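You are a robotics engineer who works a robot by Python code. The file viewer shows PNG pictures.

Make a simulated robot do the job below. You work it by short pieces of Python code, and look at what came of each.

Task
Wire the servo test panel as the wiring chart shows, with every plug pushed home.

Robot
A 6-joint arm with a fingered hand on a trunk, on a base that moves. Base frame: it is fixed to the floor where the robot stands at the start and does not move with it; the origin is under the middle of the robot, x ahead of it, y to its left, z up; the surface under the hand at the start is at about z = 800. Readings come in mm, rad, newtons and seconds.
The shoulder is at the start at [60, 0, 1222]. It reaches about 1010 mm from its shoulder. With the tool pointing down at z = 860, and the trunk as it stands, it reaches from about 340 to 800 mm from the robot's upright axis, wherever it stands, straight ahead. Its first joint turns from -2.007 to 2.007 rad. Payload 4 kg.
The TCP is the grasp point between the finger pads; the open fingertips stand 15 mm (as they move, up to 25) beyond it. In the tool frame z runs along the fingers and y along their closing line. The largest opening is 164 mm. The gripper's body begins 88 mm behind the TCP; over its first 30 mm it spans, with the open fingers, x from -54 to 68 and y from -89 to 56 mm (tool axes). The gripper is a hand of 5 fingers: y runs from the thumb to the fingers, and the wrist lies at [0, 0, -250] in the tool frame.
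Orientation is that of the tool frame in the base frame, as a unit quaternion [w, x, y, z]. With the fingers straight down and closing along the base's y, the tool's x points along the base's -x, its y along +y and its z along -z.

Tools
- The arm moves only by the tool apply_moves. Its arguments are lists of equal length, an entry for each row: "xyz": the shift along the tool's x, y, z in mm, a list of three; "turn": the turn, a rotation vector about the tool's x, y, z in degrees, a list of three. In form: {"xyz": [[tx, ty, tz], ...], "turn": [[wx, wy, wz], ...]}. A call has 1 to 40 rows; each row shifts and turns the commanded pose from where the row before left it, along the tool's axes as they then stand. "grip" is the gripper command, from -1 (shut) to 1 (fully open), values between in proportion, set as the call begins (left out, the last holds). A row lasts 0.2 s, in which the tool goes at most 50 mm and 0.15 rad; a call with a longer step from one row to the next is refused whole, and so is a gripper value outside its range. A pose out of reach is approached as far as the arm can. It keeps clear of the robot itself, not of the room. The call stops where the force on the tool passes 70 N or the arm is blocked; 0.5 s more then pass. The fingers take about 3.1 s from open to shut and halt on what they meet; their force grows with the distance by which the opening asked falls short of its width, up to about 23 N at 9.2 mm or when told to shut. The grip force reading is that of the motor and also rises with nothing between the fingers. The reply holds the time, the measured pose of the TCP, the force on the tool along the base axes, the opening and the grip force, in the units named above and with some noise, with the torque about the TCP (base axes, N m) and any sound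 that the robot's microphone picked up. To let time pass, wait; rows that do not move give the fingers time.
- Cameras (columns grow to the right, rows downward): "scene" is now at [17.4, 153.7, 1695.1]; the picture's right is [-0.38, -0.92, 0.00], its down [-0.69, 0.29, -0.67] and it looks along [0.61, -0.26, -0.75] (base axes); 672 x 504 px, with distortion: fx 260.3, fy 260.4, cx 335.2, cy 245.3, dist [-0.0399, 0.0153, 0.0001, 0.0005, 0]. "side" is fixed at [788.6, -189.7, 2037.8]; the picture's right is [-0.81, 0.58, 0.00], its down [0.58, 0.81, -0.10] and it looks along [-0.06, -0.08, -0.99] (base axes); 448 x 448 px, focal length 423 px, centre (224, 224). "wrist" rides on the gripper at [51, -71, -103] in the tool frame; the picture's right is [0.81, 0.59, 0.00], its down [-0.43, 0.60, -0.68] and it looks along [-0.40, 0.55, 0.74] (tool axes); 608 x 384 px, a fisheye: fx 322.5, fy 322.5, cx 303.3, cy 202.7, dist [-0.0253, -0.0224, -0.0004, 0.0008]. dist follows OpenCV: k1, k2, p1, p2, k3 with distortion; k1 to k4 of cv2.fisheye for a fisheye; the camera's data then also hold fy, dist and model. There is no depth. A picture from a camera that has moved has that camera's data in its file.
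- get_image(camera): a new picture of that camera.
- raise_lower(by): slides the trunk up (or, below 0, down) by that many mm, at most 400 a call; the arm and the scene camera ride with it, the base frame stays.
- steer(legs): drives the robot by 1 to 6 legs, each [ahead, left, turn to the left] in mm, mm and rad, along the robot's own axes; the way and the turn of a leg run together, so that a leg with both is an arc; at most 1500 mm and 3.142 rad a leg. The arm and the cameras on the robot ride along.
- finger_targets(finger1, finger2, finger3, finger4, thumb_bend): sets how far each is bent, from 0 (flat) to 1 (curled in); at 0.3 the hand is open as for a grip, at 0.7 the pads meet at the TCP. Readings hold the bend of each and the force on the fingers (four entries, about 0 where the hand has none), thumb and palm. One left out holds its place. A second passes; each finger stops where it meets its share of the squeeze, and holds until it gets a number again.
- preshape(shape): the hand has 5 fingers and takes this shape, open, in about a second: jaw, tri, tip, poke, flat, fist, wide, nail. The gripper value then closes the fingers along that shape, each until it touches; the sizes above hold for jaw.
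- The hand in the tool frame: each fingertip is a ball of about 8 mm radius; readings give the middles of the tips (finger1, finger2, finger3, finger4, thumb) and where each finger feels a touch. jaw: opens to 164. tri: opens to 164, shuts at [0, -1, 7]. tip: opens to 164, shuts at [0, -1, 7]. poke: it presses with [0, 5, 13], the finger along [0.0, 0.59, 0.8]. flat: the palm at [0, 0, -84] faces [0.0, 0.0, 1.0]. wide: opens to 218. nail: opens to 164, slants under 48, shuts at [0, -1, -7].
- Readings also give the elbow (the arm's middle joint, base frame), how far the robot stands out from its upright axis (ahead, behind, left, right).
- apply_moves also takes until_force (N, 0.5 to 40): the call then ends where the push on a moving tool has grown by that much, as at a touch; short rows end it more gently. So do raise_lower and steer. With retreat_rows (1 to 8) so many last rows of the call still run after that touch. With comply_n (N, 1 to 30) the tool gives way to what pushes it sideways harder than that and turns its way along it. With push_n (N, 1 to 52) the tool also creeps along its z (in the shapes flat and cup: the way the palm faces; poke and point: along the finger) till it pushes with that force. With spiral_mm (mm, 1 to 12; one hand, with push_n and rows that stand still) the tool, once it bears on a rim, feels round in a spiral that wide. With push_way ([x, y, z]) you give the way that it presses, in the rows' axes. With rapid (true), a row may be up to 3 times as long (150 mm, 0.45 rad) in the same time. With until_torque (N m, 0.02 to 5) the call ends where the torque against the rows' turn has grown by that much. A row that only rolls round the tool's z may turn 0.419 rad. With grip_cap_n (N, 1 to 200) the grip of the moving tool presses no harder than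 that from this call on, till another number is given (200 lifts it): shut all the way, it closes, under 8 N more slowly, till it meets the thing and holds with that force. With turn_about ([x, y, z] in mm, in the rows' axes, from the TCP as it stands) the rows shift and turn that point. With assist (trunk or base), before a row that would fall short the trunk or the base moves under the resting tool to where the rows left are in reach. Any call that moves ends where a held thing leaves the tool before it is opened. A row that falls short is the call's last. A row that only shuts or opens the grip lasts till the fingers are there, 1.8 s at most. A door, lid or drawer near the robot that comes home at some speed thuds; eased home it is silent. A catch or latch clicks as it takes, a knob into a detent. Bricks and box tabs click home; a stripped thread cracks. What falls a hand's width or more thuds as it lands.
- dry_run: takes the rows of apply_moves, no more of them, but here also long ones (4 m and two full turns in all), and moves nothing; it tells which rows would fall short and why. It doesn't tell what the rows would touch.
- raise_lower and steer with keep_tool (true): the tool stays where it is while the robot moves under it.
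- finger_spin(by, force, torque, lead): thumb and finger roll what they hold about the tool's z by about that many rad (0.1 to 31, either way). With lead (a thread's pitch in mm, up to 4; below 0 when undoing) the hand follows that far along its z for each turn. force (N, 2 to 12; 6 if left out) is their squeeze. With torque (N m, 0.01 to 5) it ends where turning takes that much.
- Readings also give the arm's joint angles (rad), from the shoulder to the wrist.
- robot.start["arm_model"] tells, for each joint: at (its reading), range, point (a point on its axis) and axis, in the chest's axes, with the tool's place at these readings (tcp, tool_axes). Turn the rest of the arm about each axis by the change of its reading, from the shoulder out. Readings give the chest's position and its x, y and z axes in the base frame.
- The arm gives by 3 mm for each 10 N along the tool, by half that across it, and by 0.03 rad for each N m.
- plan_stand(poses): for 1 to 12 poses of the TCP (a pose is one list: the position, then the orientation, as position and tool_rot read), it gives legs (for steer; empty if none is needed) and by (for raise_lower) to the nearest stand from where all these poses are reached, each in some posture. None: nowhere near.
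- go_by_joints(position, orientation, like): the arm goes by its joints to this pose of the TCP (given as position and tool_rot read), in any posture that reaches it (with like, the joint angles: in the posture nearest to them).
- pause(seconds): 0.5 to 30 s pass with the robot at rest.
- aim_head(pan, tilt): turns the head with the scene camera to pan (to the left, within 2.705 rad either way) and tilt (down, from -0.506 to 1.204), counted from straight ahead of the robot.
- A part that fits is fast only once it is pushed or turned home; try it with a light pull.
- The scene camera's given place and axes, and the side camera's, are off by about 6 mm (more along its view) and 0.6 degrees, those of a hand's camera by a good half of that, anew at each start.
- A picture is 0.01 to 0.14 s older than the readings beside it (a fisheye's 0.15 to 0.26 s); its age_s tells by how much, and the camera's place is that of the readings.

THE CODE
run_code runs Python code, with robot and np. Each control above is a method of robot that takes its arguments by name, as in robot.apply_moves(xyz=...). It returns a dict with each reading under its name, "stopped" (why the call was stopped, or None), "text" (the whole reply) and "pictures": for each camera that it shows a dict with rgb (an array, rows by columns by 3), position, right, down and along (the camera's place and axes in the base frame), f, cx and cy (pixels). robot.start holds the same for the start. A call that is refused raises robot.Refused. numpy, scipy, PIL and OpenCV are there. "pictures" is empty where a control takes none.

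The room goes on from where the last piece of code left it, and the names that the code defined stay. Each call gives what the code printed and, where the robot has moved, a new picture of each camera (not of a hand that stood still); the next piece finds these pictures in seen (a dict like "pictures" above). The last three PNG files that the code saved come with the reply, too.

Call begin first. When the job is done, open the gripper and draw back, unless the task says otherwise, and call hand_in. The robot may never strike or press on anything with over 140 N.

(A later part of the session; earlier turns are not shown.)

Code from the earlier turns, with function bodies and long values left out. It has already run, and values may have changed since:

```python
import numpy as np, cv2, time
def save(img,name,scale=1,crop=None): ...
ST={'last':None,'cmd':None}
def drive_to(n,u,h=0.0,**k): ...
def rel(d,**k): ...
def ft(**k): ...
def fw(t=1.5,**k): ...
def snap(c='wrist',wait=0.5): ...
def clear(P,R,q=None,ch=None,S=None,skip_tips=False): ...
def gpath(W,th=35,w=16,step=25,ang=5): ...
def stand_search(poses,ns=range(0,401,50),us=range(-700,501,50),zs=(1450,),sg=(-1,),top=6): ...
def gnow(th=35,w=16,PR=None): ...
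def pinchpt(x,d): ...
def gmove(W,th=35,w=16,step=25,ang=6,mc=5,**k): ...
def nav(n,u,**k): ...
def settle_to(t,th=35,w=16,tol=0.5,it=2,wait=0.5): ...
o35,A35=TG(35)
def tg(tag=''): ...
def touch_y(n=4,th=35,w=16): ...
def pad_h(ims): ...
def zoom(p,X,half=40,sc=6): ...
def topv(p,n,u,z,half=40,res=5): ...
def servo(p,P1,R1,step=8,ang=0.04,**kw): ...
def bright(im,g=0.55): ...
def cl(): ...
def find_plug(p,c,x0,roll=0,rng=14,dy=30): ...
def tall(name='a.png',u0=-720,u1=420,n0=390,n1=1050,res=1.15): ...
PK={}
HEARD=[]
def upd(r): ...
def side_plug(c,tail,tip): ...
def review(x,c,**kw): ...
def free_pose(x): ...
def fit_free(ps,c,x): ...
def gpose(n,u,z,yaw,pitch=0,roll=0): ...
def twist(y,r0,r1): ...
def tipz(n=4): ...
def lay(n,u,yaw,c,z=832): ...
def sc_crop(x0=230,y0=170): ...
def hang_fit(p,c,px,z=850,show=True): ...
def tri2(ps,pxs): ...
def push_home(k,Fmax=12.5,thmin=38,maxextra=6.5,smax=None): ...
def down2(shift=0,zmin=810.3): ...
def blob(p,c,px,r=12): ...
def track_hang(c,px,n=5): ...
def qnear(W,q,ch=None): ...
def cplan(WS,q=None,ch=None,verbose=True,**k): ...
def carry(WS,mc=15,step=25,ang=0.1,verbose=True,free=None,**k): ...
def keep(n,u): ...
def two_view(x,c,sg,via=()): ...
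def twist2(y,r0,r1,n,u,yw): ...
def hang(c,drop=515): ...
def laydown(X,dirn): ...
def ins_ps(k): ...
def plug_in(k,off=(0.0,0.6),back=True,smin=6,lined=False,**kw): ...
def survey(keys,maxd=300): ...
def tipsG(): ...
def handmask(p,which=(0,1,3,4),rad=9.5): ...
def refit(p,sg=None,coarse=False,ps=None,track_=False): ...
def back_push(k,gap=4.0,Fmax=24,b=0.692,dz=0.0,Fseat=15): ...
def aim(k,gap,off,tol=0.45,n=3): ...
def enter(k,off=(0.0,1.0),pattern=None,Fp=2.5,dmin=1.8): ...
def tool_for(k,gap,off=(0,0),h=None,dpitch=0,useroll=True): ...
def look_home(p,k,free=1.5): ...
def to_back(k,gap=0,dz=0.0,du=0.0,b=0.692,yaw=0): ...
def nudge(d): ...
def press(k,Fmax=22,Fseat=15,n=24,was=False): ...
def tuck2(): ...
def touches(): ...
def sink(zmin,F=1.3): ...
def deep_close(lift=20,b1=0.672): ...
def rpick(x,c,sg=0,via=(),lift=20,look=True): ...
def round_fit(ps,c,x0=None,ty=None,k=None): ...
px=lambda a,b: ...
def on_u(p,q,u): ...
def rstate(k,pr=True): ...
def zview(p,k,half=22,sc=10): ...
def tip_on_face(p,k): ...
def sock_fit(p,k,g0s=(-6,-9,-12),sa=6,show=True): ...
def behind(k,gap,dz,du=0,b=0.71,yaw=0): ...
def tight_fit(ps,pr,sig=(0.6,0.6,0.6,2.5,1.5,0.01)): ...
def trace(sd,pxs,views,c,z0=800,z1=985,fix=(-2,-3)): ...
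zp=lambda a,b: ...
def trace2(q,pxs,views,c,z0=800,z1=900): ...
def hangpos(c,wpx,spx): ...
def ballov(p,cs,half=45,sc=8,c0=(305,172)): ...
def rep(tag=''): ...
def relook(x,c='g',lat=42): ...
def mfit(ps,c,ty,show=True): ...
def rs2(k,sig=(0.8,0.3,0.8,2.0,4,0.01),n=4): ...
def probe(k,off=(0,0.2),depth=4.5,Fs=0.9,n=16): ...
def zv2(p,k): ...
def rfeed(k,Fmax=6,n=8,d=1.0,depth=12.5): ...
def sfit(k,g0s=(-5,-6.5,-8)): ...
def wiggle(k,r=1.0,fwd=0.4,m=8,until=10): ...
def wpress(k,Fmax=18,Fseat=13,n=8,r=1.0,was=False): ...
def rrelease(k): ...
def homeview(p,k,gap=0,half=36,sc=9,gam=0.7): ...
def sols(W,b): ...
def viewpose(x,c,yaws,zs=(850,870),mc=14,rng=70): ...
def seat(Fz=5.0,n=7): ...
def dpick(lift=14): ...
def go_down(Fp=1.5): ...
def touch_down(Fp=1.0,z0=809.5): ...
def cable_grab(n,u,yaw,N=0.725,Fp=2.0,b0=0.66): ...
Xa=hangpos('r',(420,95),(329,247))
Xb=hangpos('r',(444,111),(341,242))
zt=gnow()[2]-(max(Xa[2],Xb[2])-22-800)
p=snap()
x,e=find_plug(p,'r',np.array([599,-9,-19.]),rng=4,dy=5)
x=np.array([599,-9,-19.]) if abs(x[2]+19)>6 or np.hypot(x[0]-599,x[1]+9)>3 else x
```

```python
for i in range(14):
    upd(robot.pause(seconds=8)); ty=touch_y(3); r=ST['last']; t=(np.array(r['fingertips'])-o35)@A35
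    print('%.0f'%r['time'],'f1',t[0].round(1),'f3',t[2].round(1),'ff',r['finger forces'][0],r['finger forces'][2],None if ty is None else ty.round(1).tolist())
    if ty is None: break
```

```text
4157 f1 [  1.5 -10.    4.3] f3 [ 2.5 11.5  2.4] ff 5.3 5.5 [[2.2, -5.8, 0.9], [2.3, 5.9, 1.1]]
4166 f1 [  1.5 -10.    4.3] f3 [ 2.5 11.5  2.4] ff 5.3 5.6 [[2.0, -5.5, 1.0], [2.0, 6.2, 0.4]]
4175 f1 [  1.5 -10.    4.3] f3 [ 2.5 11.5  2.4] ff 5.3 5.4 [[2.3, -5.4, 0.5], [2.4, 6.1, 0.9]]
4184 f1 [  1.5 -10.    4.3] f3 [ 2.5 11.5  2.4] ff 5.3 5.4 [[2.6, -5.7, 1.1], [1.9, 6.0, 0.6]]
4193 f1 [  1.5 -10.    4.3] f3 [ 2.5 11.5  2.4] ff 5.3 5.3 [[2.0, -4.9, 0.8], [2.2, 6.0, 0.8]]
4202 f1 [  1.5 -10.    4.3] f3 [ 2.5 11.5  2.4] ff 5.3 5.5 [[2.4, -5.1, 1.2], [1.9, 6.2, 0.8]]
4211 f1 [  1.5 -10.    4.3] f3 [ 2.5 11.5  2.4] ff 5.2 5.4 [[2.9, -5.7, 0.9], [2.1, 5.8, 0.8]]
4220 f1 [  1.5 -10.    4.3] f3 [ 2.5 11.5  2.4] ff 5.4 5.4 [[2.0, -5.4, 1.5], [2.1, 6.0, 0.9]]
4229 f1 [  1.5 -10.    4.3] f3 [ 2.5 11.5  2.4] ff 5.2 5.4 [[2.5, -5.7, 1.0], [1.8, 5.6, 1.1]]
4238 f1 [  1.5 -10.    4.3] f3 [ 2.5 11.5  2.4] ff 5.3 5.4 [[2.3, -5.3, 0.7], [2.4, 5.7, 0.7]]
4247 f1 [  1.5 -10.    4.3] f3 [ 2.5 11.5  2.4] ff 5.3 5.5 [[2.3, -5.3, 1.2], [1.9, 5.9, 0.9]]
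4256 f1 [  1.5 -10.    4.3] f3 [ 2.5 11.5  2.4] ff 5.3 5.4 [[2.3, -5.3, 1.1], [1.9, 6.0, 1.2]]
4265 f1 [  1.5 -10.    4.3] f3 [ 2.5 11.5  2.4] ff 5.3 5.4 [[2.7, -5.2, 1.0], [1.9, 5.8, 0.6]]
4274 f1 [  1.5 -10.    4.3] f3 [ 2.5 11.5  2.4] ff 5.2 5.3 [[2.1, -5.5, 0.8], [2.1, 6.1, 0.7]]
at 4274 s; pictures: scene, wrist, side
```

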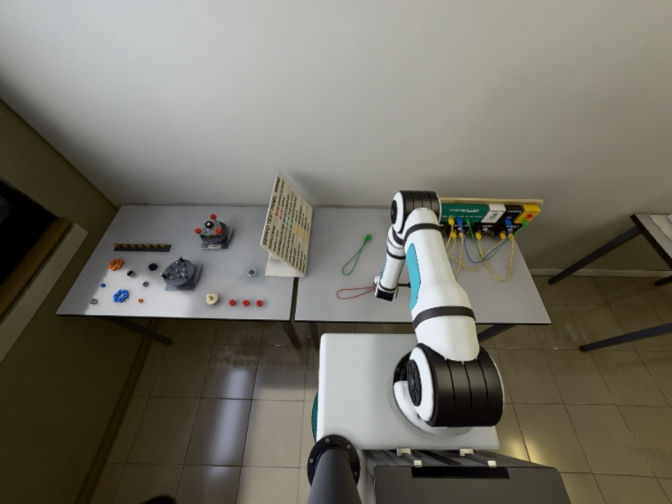

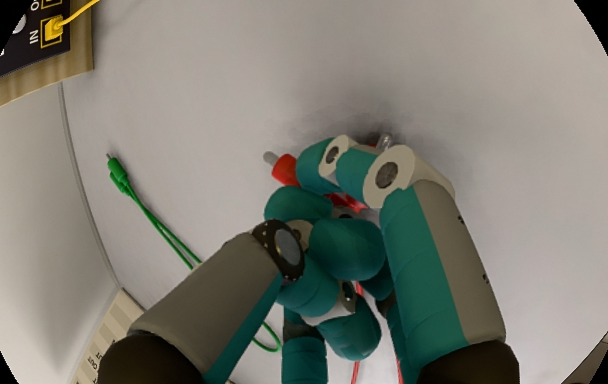

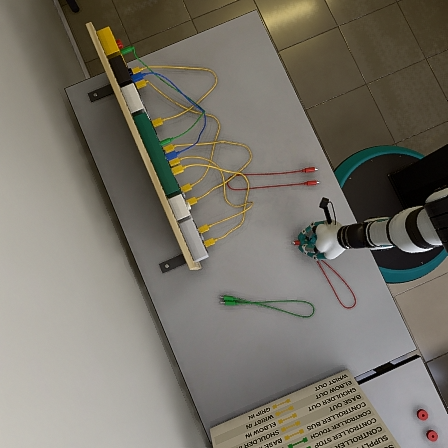

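```python
gmove([(625,0,824,-15)],step=6); touch_down(Fp=0.8); ft(finger1=0.66,finger3=0.66); x=np.r_[gnow()[:2]+21*np.array([np.cos(np.radians(-15)),np.sin(np.radians(-15))]),-15]
x,im=relook(x,'r'); save(im,'a.png')
fw(1.5,finger1=0.60,finger3=0.60); rep('wide')
g=pinchpt(x,21); gmove([(*g,843,x[2]),(*g,826,x[2])]); settle_to([*g,826],tol=0.7); touch_down(Fp=2.0,z0=815)
for i in range(3):
    ft(finger1=0.9,finger3=0.9); rep('step')
    if ST['last']['finger forces'][0]>2.5 and abs(((np.array(ST['last']['fingertips'])-o35)@A35)[0,1])<15: break
    touch_down(Fp=2.0,z0=gnow()[2]-0.5)
```

```text
touch b 0.7 0.7 f1 [  2.2 -10.8   4.9] f3 [ 1.6 11.6  4. ] ff 5.8 6.1 T [(1, [2.5, -5.2, 0.6]), (3, [1.8, 5.7, 0.9])] F [-0.2 -0.3  1. ] z 807.6
plug [644.8   -3.63 -17.12] 0.05
wide b 0.6 0.6 f1 [ -2.8 -26.8  -2.3] f3 [-3.5 26.6 -1.5] ff 0.0 0.1 T [] F [-0.  -0.  -0.3] z 845.8
touch b 0.6 0.6 f1 [ -1.6 -26.9  -1.8] f3 [-1.5 25.2 -2.5] ff 2.3 4.7 T [(1, [-0.7, -24.4, -12.1]), (3, [-0.6, 23.3, -12.1])] F [-0.7  0.7  6. ] z 812.8
step b 0.66 0.66 f1 [  1.7 -13.3   1.2] f3 [ 1.5 14.6  0.1] ff 0.1 0.0 T [] F [-0.  -0.3  0.3] z 810.9
touch b 0.67 0.67 f1 [  2.7 -12.4   1.2] f3 [ 3.  13.3  0.3] ff 2.9 2.9 T [(1, [4.3, -6.8, -2.8]), (3, [2.9, 8.7, -4.5])] F [-1.   0.5  2.9] z 810.0
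step b 0.68 0.68 f1 [  5.1 -10.2   2. ] f3 [ 2.8 11.5  1.5] ff 6.3 5.7 T [(1, [4.5, -6.1, 0.5]), (3, [4.5, 6.9, 0.2])] F [ 0.6 -0.1  0.6] z 809.1
at 4308 s; pictures: scene, wrist, side, a.png
```

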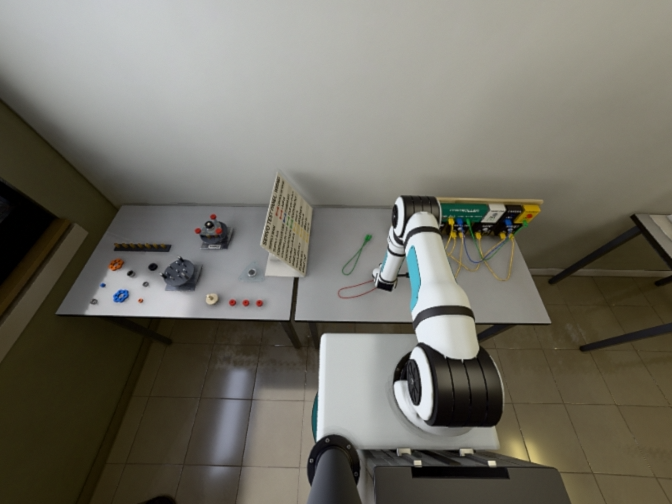

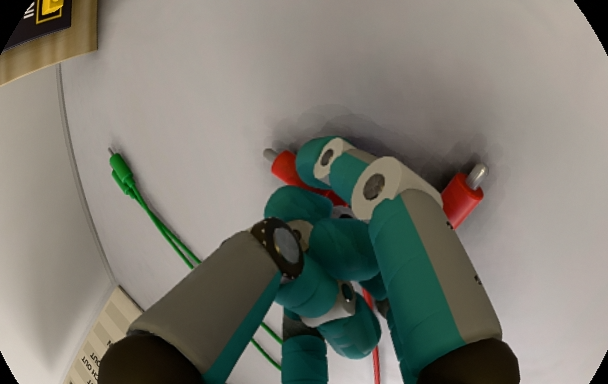

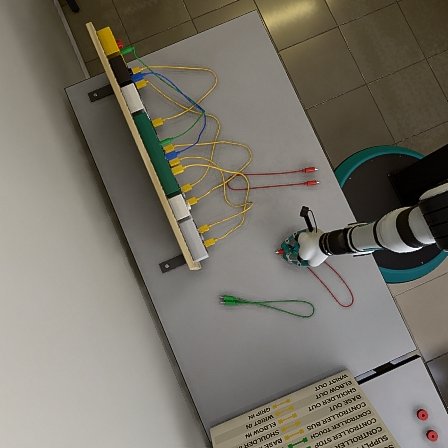

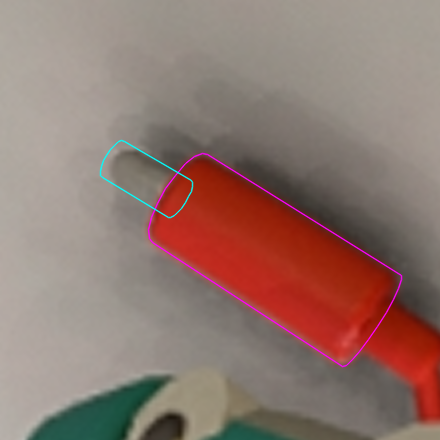

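```python
rel([0,0,3],step=1); rel([0,0,14],step=4); rep('up'); save(mfit([snap()],'r',touch_y(4)),'a.png')
for kk in ('MAIN','POWER','AUX','LAMP'):
    print(kk); [print(*r) for r in stand_search(ins_ps(kk),sg=(-1,),top=3)]
ps=gpath([(625,0,830,-15),(680,-40,950,-5),(735,-93,982,0)],step=60)+ins_ps('MAIN'); print('all'); [print(*r) for r in stand_search(ps,ns=range(50,301,25),us=range(-150,151,25),sg=(-1,),top=5)]
```

```text
up b 0.68 0.68 f1 [  4.1 -10.9   0.7] f3 [ 2.6 11.7  0.8] ff 6.1 5.5 T [(1, [3.8, -5.4, -0.3]), (3, [2.9, 5.9, -1.4])] F [-0.4 -0.1  0.1] z 828.2
  fit [21.7  0.1 -2.2  1.5  1.   0. ] e 0.17 n 88
  fit [21.7  0.1 -2.2  1.6  1.1  0. ] e 0.18 n 88
  fit [21.7  0.1 -2.2  1.5  1.   0. ] e 0.18 n 88
MAIN
0.25 250 0 1450 0.29 0.37 [0.32, 1.02, 0.0, 2.27, -0.26, -0.76, -2.58] [0.23, 1.03, 0.0, 2.0, -0.29, -0.37, -2.44]
0.24 300 -300 1450 0.33 0.39 [-0.73, 1.02, 0.0, 2.24, 0.63, -0.7, -2.39] [-0.54, 1.03, 0.0, 2.01, 0.67, -0.39, -2.65]
0.24 250 -200 1450 0.3 0.36 [-0.36, 1.02, 0.0, 2.26, 0.3, -0.75, -2.44] [-0.27, 1.03, 0.0, 1.99, 0.34, -0.36, -2.6]
POWER
0.28 300 -50 1450 0.33 0.39 [0.73, 1.02, 0.0, 2.23, -0.64, -0.7, -2.63] [0.55, 1.03, 0.0, 2.01, -0.68, -0.39, -2.37]
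0.28 250 -100 1450 0.36 0.33 [0.51, 1.02, 0.0, 2.21, -0.46, -0.69, -2.58] [0.39, 1.04, 0.0, 1.94, -0.55, -0.33, -2.34]
0.26 250 -50 1450 0.43 0.31 [0.64, 1.03, 0.0, 2.14, -0.62, -0.63, -2.53] [0.49, 1.06, 0.0, 1.88, -0.79, -0.31, -2.19]
AUX
0.29 250 0 1450 0.33 0.35 [0.44, 1.02, 0.0, 2.24, -0.38, -0.72, -2.59] [0.33, 1.04, 0.0, 1.97, -0.44, -0.35, -2.39]
0.24 250 -50 1450 0.29 0.37 [0.29, 1.02, 0.0, 2.28, -0.23, -0.77, -2.58] [0.21, 1.03, 0.0, 2.01, -0.26, -0.37, -2.45]
0.24 250 -250 1450 0.31 0.35 [-0.39, 1.02, 0.0, 2.25, 0.33, -0.74, -2.44] [-0.29, 1.03, 0.0, 1.99, 0.38, -0.35, -2.61]
LAMP
0.29 250 -50 1450 0.34 0.34 [0.48, 1.02, 0.0, 2.22, -0.42, -0.7, -2.59] [0.36, 1.04, 0.0, 1.96, -0.5, -0.34, -2.36]
0.27 250 0 1450 0.41 0.31 [0.61, 1.02, 0.0, 2.16, -0.58, -0.64, -2.55] [0.46, 1.05, 0.0, 1.9, -0.72, -0.31, -2.24]
0.25 250 -100 1450 0.3 0.36 [0.33, 1.02, 0.0, 2.27, -0.27, -0.75, -2.58] [0.24, 1.03, 0.0, 2.0, -0.31, -0.36, -2.44]
all
0.27 225 -150 1450 0.32 0.32 [-0.65, 1.37, 0.0, 2.06, 0.62, -0.83, -2.22] [-0.14, 1.04, 0.0, 1.95, 0.19, -0.32, -2.58]
0.25 225 -125 1450 0.3 0.33 [-0.57, 1.38, 0.0, 2.09, 0.55, -0.87, -2.21] [-0.08, 1.04, 0.0, 1.96, 0.11, -0.33, -2.55]
0.24 225 25 1450 0.28 0.3 [0.04, 1.42, 0.0, 2.16, 0.11, -1.04, -2.43] [0.27, 1.05, 0.0, 1.91, -0.42, -0.3, -2.35]
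0.24 225 -100 1450 0.29 0.33 [-0.49, 1.39, 0.0, 2.11, 0.48, -0.91, -2.23] [-0.02, 1.04, 0.0, 1.96, 0.02, -0.33, -2.52]
0.23 225 0 1450 0.27 0.31 [-0.07, 1.42, 0.0, 2.16, 0.18, -1.03, -2.38] [0.22, 1.05, 0.0, 1.93, -0.32, -0.31, -2.4]
at 4313 s; pictures: scene, wrist, side, a.png
```

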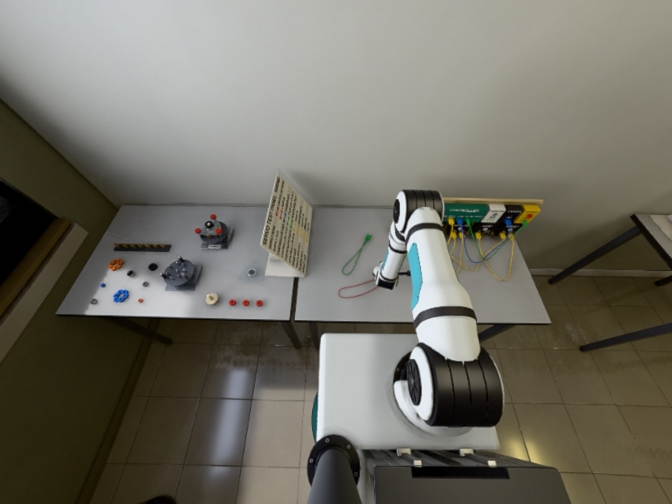

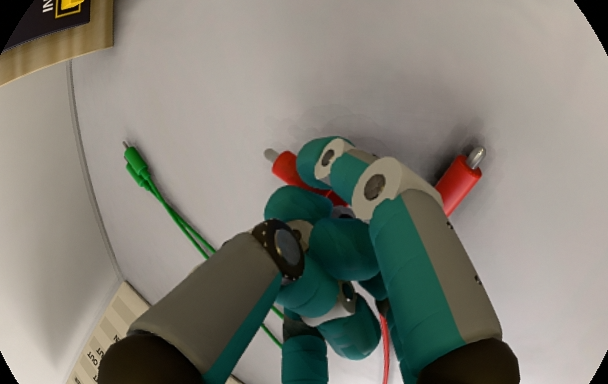

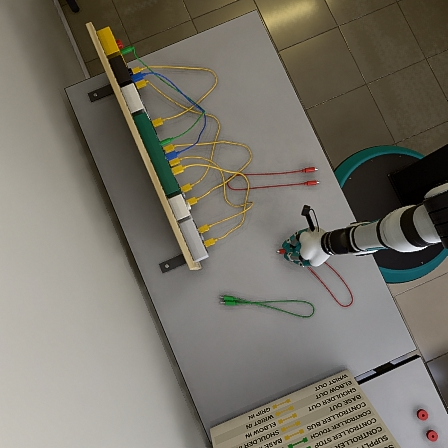

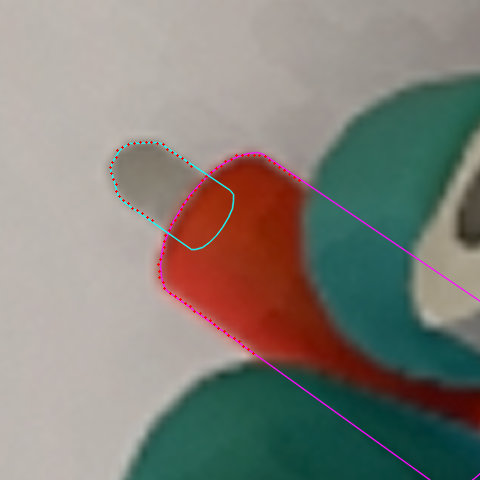

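```python
nav(225,-125,keep_tool=True); rep('base')
for W in [(650,-10,880,-15),(680,-25,930,-15),(705,-50,975,-10)]:
    gmove([W],step=8); rep()
    if len(touches())<2: break
save(mfit([snap()],'r',touch_y(4)),'a.png')
```

```text
base (array([ 219.83, -127.17]), np.float64(-0.0008463131347955788)) None
base b 0.68 0.68 f1 [  4.3 -11.5   0.5] f3 [ 3.4 11.4  1.6] ff 5.5 5.5 T [(1, [4.0, -5.5, -1.5]), (3, [3.1, 5.8, -0.5])] F [ 0.   0.2 -0.6] z 827.6
 b 0.68 0.68 f1 [  4.3 -11.5   0.5] f3 [ 3.4 11.4  1.6] ff 5.4 5.5 T [(1, [4.5, -5.2, -1.4]), (3, [3.2, 5.8, -0.5])] F [-0.1 -0.3 -0.4] z 880.8
 b 0.68 0.68 f1 [  4.3 -11.5   0.5] f3 [ 3.4 11.4  1.6] ff 5.4 5.4 T [(1, [3.7, -5.0, -1.3]), (3, [3.3, 5.7, -1.1])] F [-0.  -0.  -0.3] z 929.6
 b 0.68 0.68 f1 [  4.3 -11.5   0.5] f3 [ 3.4 11.4  1.6] ff 5.4 5.4 T [(1, [4.1, -5.4, -1.5]), (3, [3.4, 6.6, -0.0])] F [ 0.  -0.1  0.1] z 975.0
  fit [21.2 -0.1 -2.6  1.2  0.4 -0. ] e 0.21 n 77
  fit [21.3 -0.1 -2.9  1.7  0.4 -0. ] e 0.21 n 77
  fit [21.2 -0.1 -2.7  1.4  0.3 -0. ] e 0.23 n 77
at 4329 s; pictures: scene, wrist, side, a.png
```

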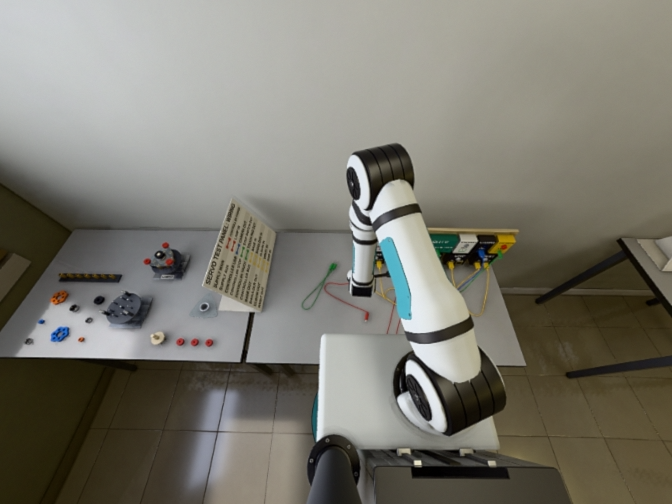

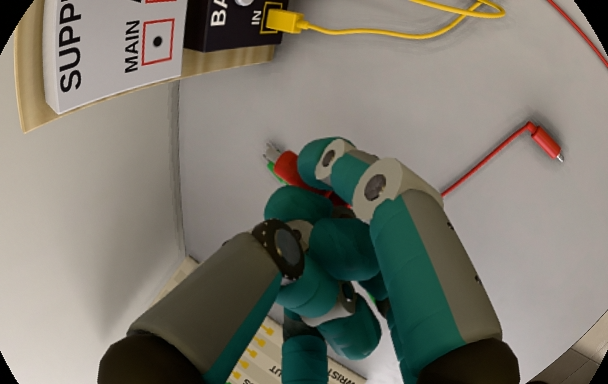

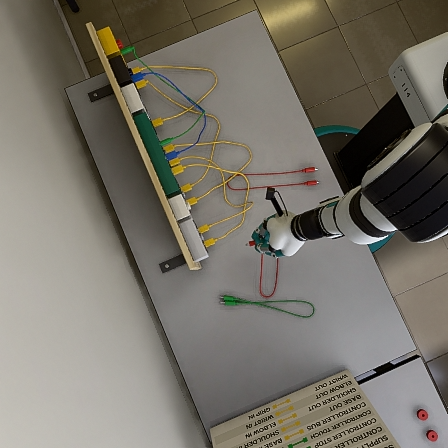

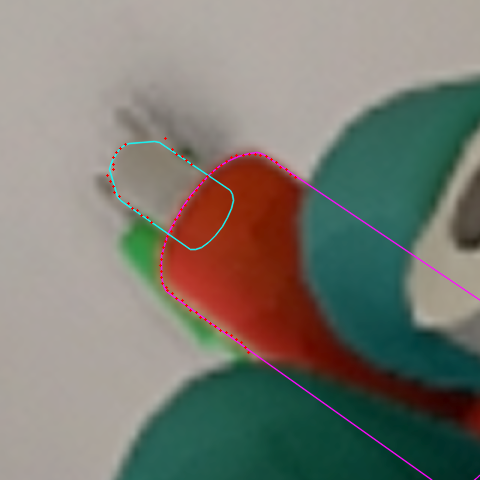

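```python
k='MAIN'; gmove([(735,-90,980,0)],step=8); p,im=rs2(k); servo(p,*tool_for(k,20),step=6); p,im2=rs2(k); save(pad_h([im,im2]),'a.png')
```

```text
touch [[3.9, -5.5, -1.5], [3.2, 5.9, -1.0]] yaw 3.9 fit [20.8  0.  -2.  -0.2  0.9 -0. ] e 0.22 n 80 
   tip [-67.7   3.2   4.9  -0.1   1.1   0.3] nl 1 ff [5.2, 0.0, 5.2] {}
touch [[3.8, -5.6, -1.3], [3.4, 5.8, -0.9]] yaw 2.2 fit [21.1  0.  -2.8  0.4  0.6  0. ] e 0.20 n 85 
   tip [-20.1  -0.    1.8   0.8  -0.2  -0.2] nl 2 ff [5.1, 0.1, 5.2] {}
at 4336 s; pictures: scene, wrist, side, a.png
```

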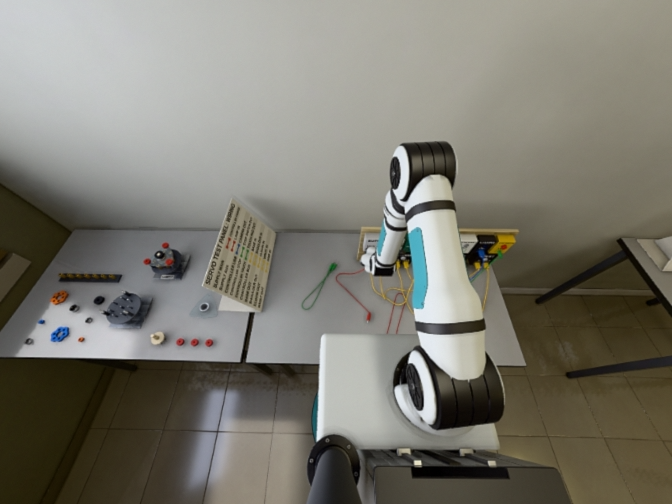

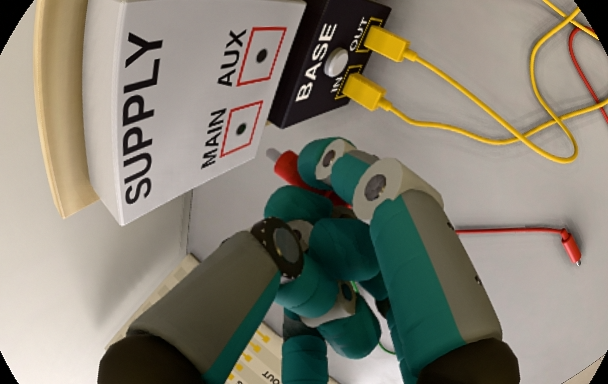

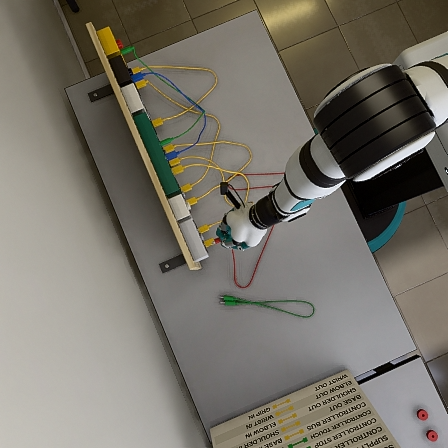

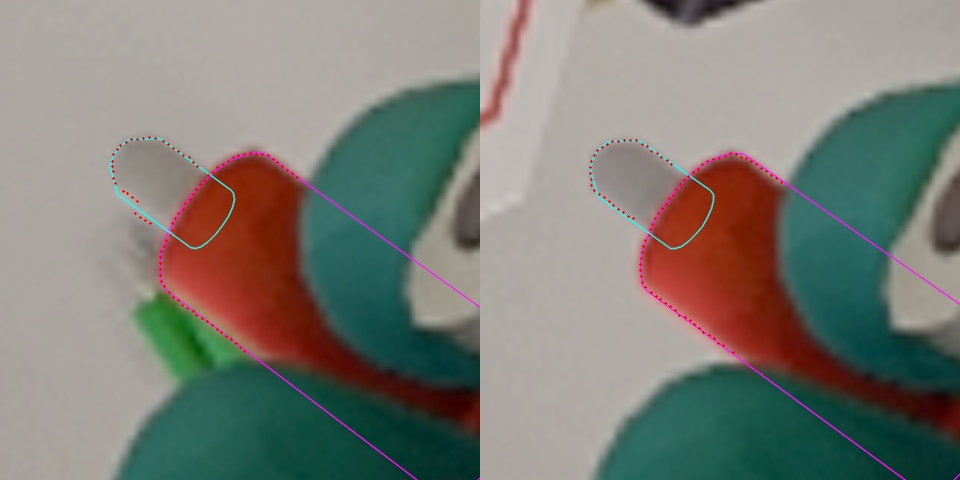

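```python
servo(p,*tool_for(k,3.5,(0,0.2)),step=5); p=probe(k,depth=6,n=18); save(zv2(p,k),'a.png')
```

```text
tip [-2.9 -0.1 -0.1] nl 1 F [-0.1  0.1 -0.4] ff 5.1 5.2 [[3.7, -5.4, -1.4], [3.1, 5.8, -0.6]]
  tip [-2.1 -0.2  0.4] nl 1 F [ 0.1 -0.3 -0. ] ff 5.0 5.2 [[4.1, -5.6, -1.4], [3.2, 6.2, -1.2]]
  tip [-1.  -0.1  0.1] nl 1 F [ 0.1  0.  -0.4] ff 5.0 5.1 [[4.1, -5.2, -0.4], [3.1, 5.7, -0.8]]
  tip [-1.  -0.1  0.2] nl 1 F [-0.1  0.2  0. ] ff 5.0 5.1 [[4.8, -5.5, -1.9], [3.4, 5.6, -0.8]]
  tip [-0.1 -0.2 -0.6] nl 1 F [ 0.2  0.2 -0.4] ff 0.1 0.0 []
at 4341 s; pictures: scene, wrist, side, a.png
```

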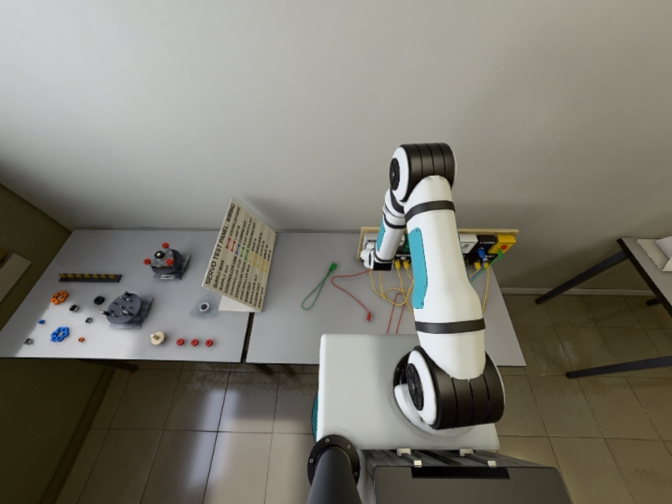

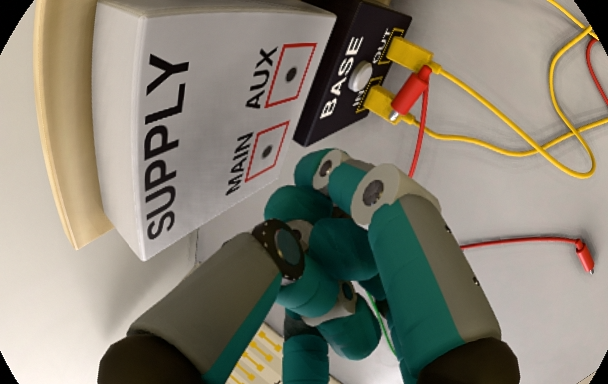

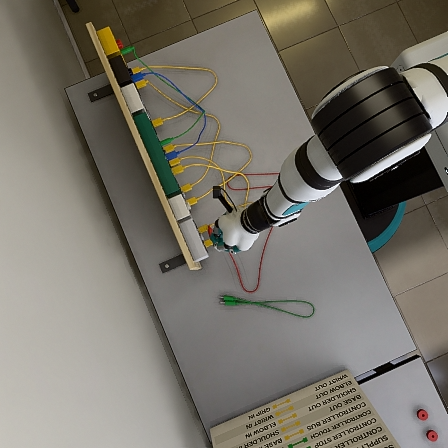

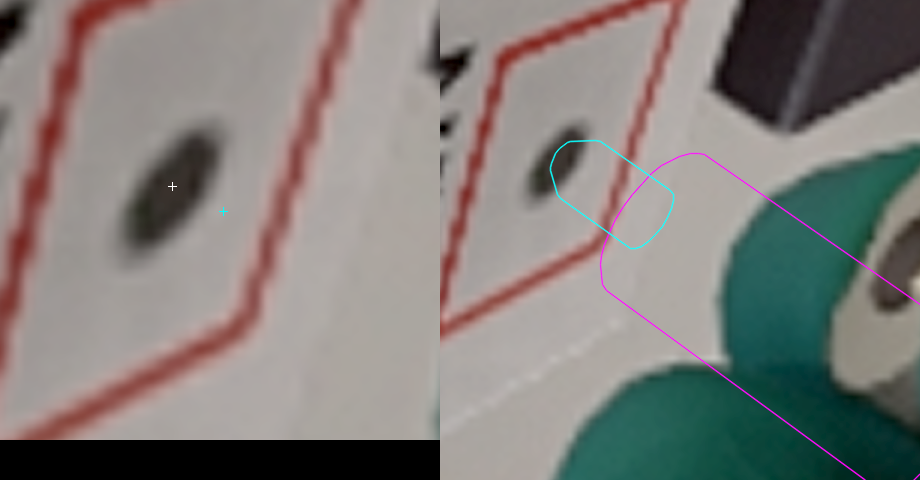

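```python
tg(); print(HEARD[-2:]); rel([-50,0,15],step=10); ft(finger1=0.655,finger3=0.655); gmove([(740,-70,940,0)]); p=snap(); save(bright(zoom(p,(380,110),110,4),.85),'a.png'); gmove([(700,-60,1000,0)]); keep(120,-60); gmove([(620,-150,1020,0)]); tall('b.png',u0=-300,u1=420,res=1.2)
```

```text
b [0.71, 0.82, 0.71, 0.94, 1.0] f3 [2.73 5.98 3.26] f1 [ 2.82 -6.49  2.22] ff [0.1, 0.0, 0.0, 0.0, 0.0]
[(3833.8, 'heard: snap'), (3993.6, 'heard: thud')]
base (array([123.04, -60.42]), np.float64(-0.003492722037985202)) None
None [703.85 -59.26 997.63  -0.38  -0.     0.02] [-0.01, 0.983, 0.0, 2.096, 0.016, -0.55, -2.515]
at 4351 s; pictures: scene, wrist, side, a.png, b.png
```

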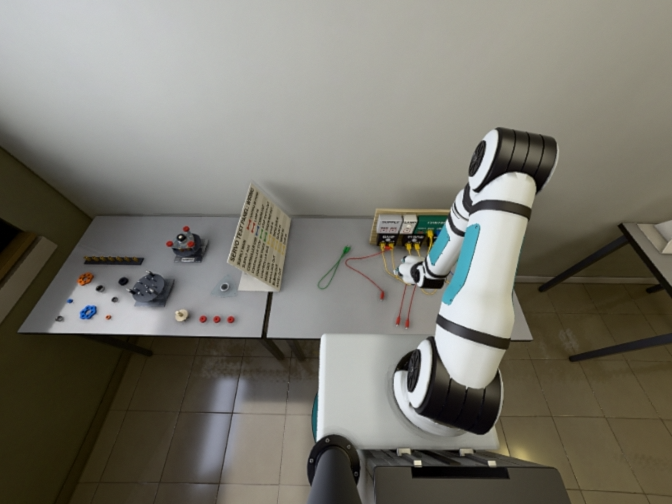

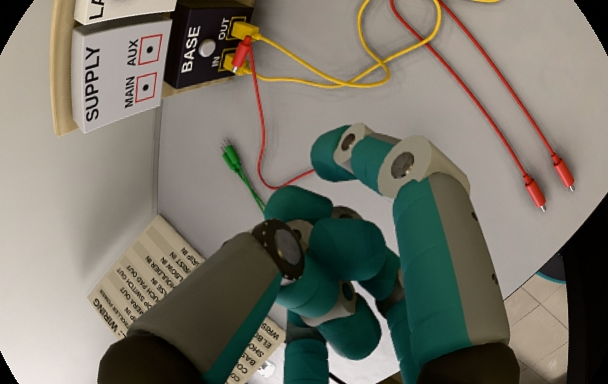

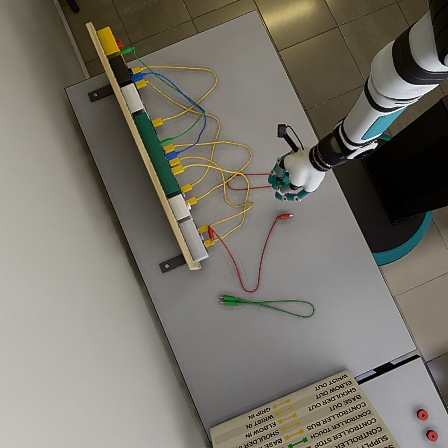

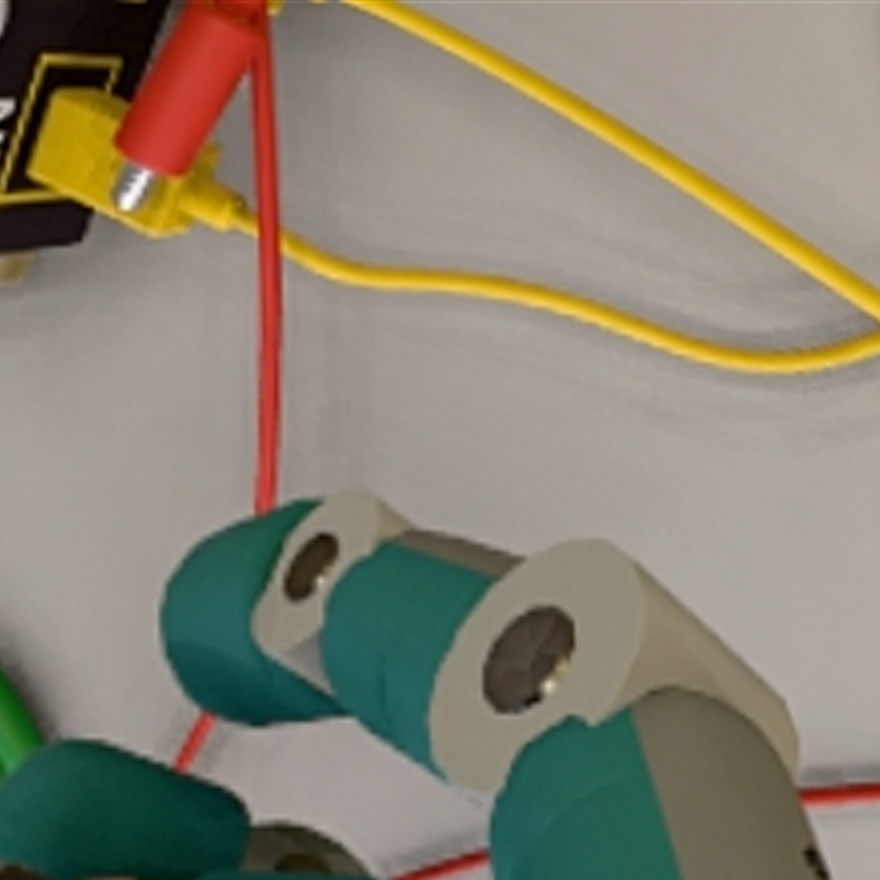

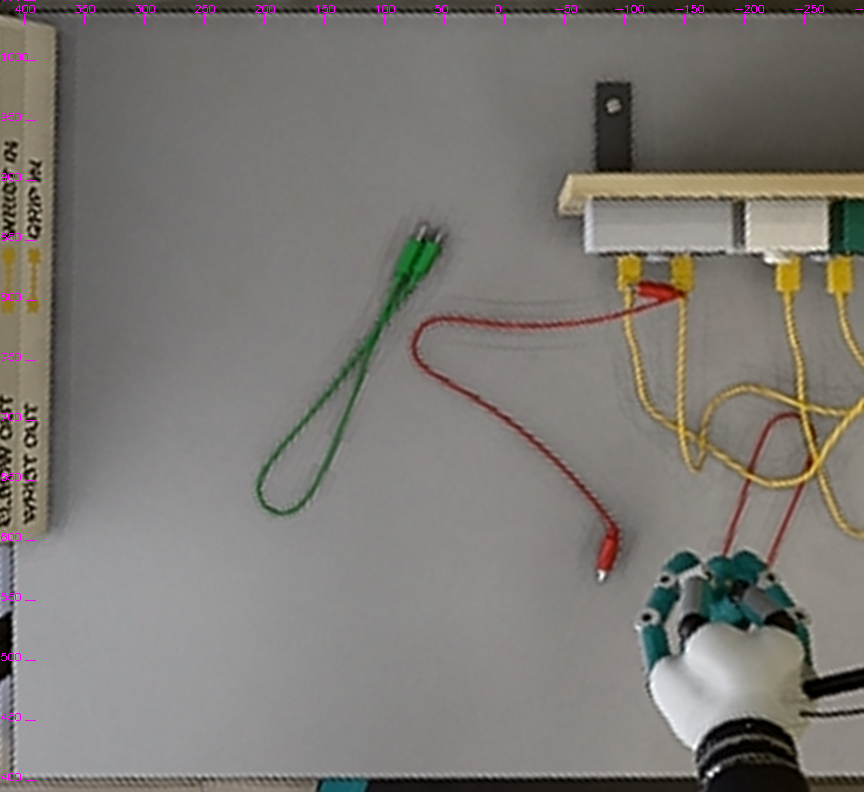

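```python
keep(150,-40); gmove([(700,0,930,-20)]); qa=snap(); gmove([(740,40,900,-50)]); qb=snap(); keep(300,-60); gmove([(775,30,880,-80)]); qc=snap(); print(cl()); gmove([(790,30,870,-85)]); qd=snap(); print(cl())
save(pad_h([bright(q['rgb'],.8) for q in (qb,qd)]),'a.png')
```

```text
base (array([149.69, -40.61]), np.float64(-0.003492116077647489)) None
None [ 617.66 -151.29 1020.76    0.2     0.01   -0.01] [0.391, 0.895, 0.0, 2.372, -0.342, -0.728, -2.585]
base (array([297.04, -59.23]), np.float64(-0.005847199144122794)) None
None [738.11  38.13 902.69 -50.2   -0.09  -0.02] [-0.628, 1.255, 0.0, 1.957, 1.398, -0.62, -2.389]
{}
{}
at 4364 s; pictures: scene, wrist, side, a.png
```

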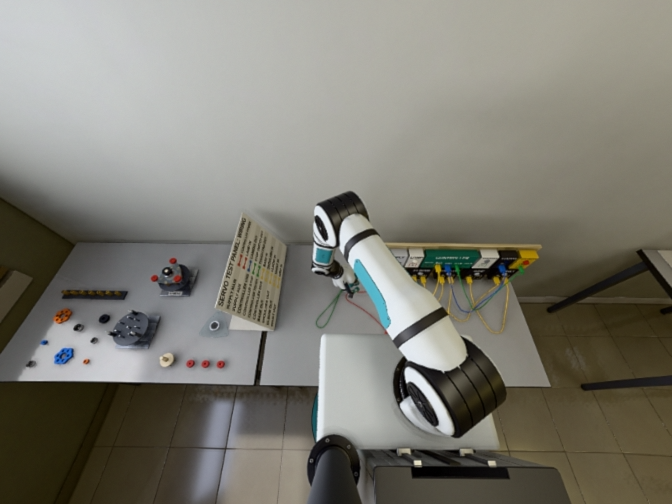

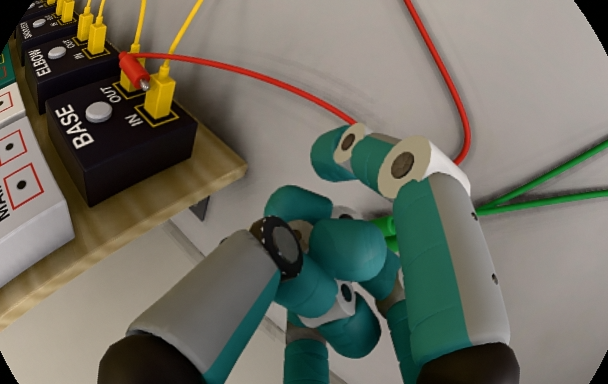

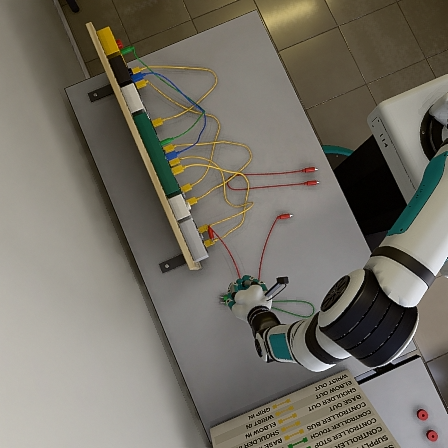

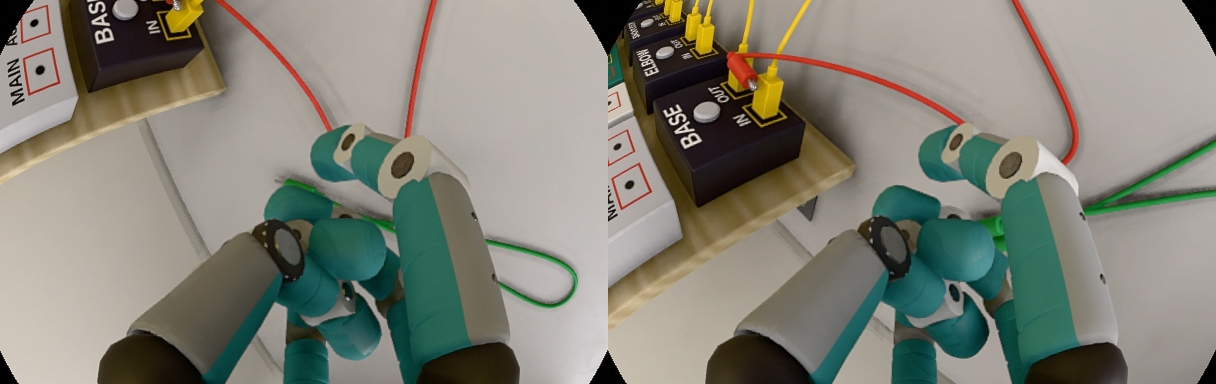

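```python
trace2(qd,[(200,61),(240,70),(280,84),(310,98),(340,115)],[qa,qb,qc],'r',z1=866)
for u in (-10,-25,-40): print(u,{a:round(b) for a,b in clear(*gpose(778,u,830,-90)).items() if b<40})
```

```text
(np.int64(196), np.int64(60)) [([782.0, -79.0, 855.0], 0.76), ([781.0, -77.0, 856.0], 0.78), ([779.0, -73.0, 860.0], 0.8)]
(np.int64(243), np.int64(71)) [([778.0, -51.0, 842.0], 0.74), ([777.0, -50.0, 844.0], 0.77), ([777.0, -50.0, 844.0], 0.8)]
(np.int64(278), np.int64(83)) [([777.0, -32.0, 834.0], 0.72), ([776.0, -31.0, 835.0], 0.76), ([776.0, -31.0, 834.0], 0.8)]
(np.int64(306), np.int64(95)) [([777.0, -16.0, 826.0], 0.71), ([776.0, -15.0, 828.0], 0.76), ([774.0, -14.0, 832.0], 0.8)]
(np.int64(342), np.int64(115)) [([778.0, 5.0, 818.0], 0.7), ([777.0, 6.0, 820.0], 0.74), ([784.0, 2.0, 806.0], 0.68)]
-10 {'table': 21}
-25 {'table': 21}
-40 {'table': 21, 'mods': 35}
at 4364 s; pictures: none, as the robot has not moved
```

```python
gmove([(776,-25,865,-88),(776,-25,826,-88)],step=6); ft(finger1=0.712,finger3=0.712); rep(); 
r=gmove([(775,-40,880,-88),(770,-60,940,-80),(745,-55,990,-65)],step=5,until_force=2.5); print(r['stopped']); upd(robot.pause(seconds=1.5))
```

```text
b 0.7 0.69 f1 [ 2.2 -8.1  1.5] f3 [2.6 8.  1.6] ff 0.1 0.1 T [] F [0.1 0.1 0.2] z 825.0
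None
at 4379 s; pictures: scene, wrist, side
```

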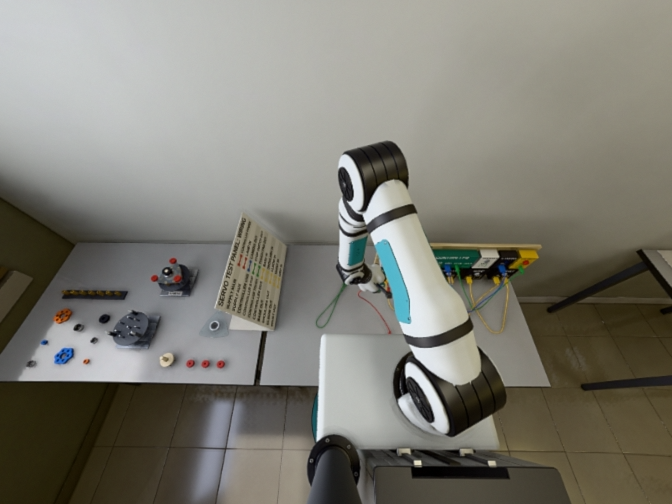

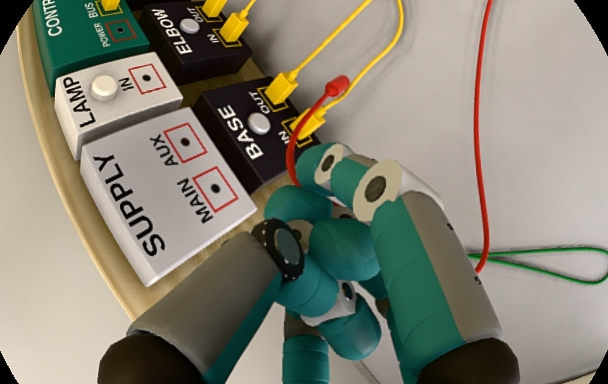

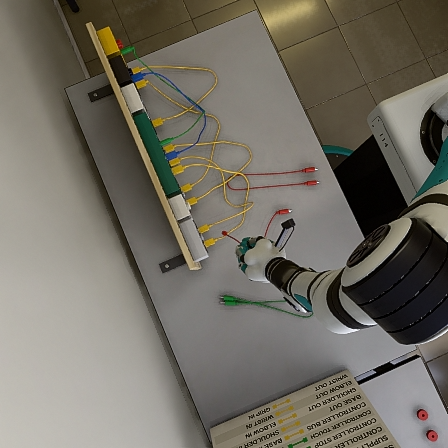

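```python
gmove([(700,-10,985,-50,8)],step=6); keep(150,-20); gmove([(640,10,975,-30,20)],step=6); upd(robot.pause(seconds=2)); print(gnow())
```

```text
base (array([155.12, -19.61]), np.float64(-0.007397909887238152)) None
None [702.21 -12.82 984.81 -49.65   8.14   0.24] [-0.225, 0.997, 0.0, 1.972, 1.422, -0.414, -2.885]
[640.84  10.49 975.1  -30.02  20.01  -0.02]
at 4391 s; pictures: scene, wrist, side
```

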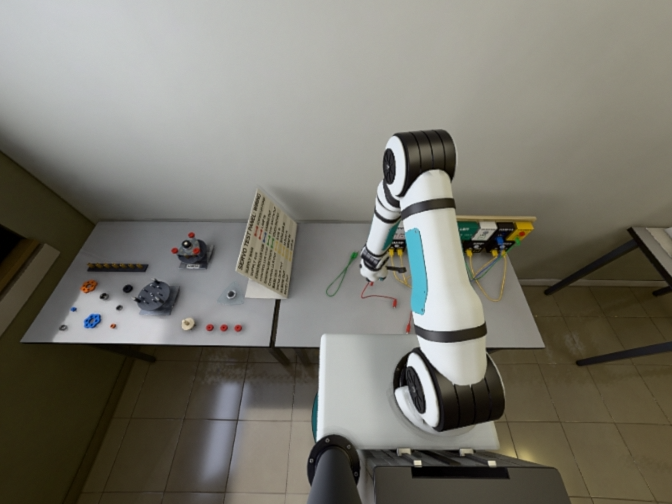

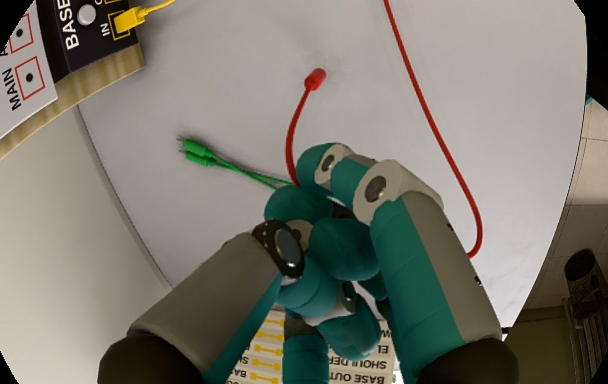

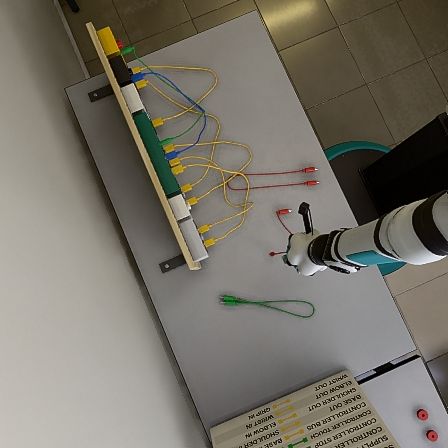

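```python
X=hangpos('r',(316,79),(272,254)); g=gnow(); zt=g[2]-(X[2]-22-800); print(zt)
def ring_lay(X,dirn,Lh,half=22,pitch_end=5):
    g=gnow(); zt=g[2]-(X[2]-half-800); d=np.array([np.cos(np.radians(dirn)),np.sin(np.radians(dirn))]); yw,pt=g[3],g[4]; h=zt-822
    gmove([(*g[:2],zt,yw,pt)],step=3); upd(robot.pause(seconds=1))
    gmove([(*(g[:2]+d*Lh*a),zt-h*b,yw,pt+(pitch_end-pt)*b) for a,b in [(0.25,0.03),(0.5,0.12),(0.7,0.3),(0.87,0.58),(1,1)]],step=4)
ring_lay(X,155,130); ft(finger1=0.655,finger3=0.655); rel([0,0,40],step=6); tall('a.png',u0=-300,u1=420,res=1.2)
```

```text
hang [672.01  -0.58 835.78] G [640.84  10.49 975.1  -30.02]
961.3144872482322
at 4408 s; pictures: scene, wrist, side, a.png
```

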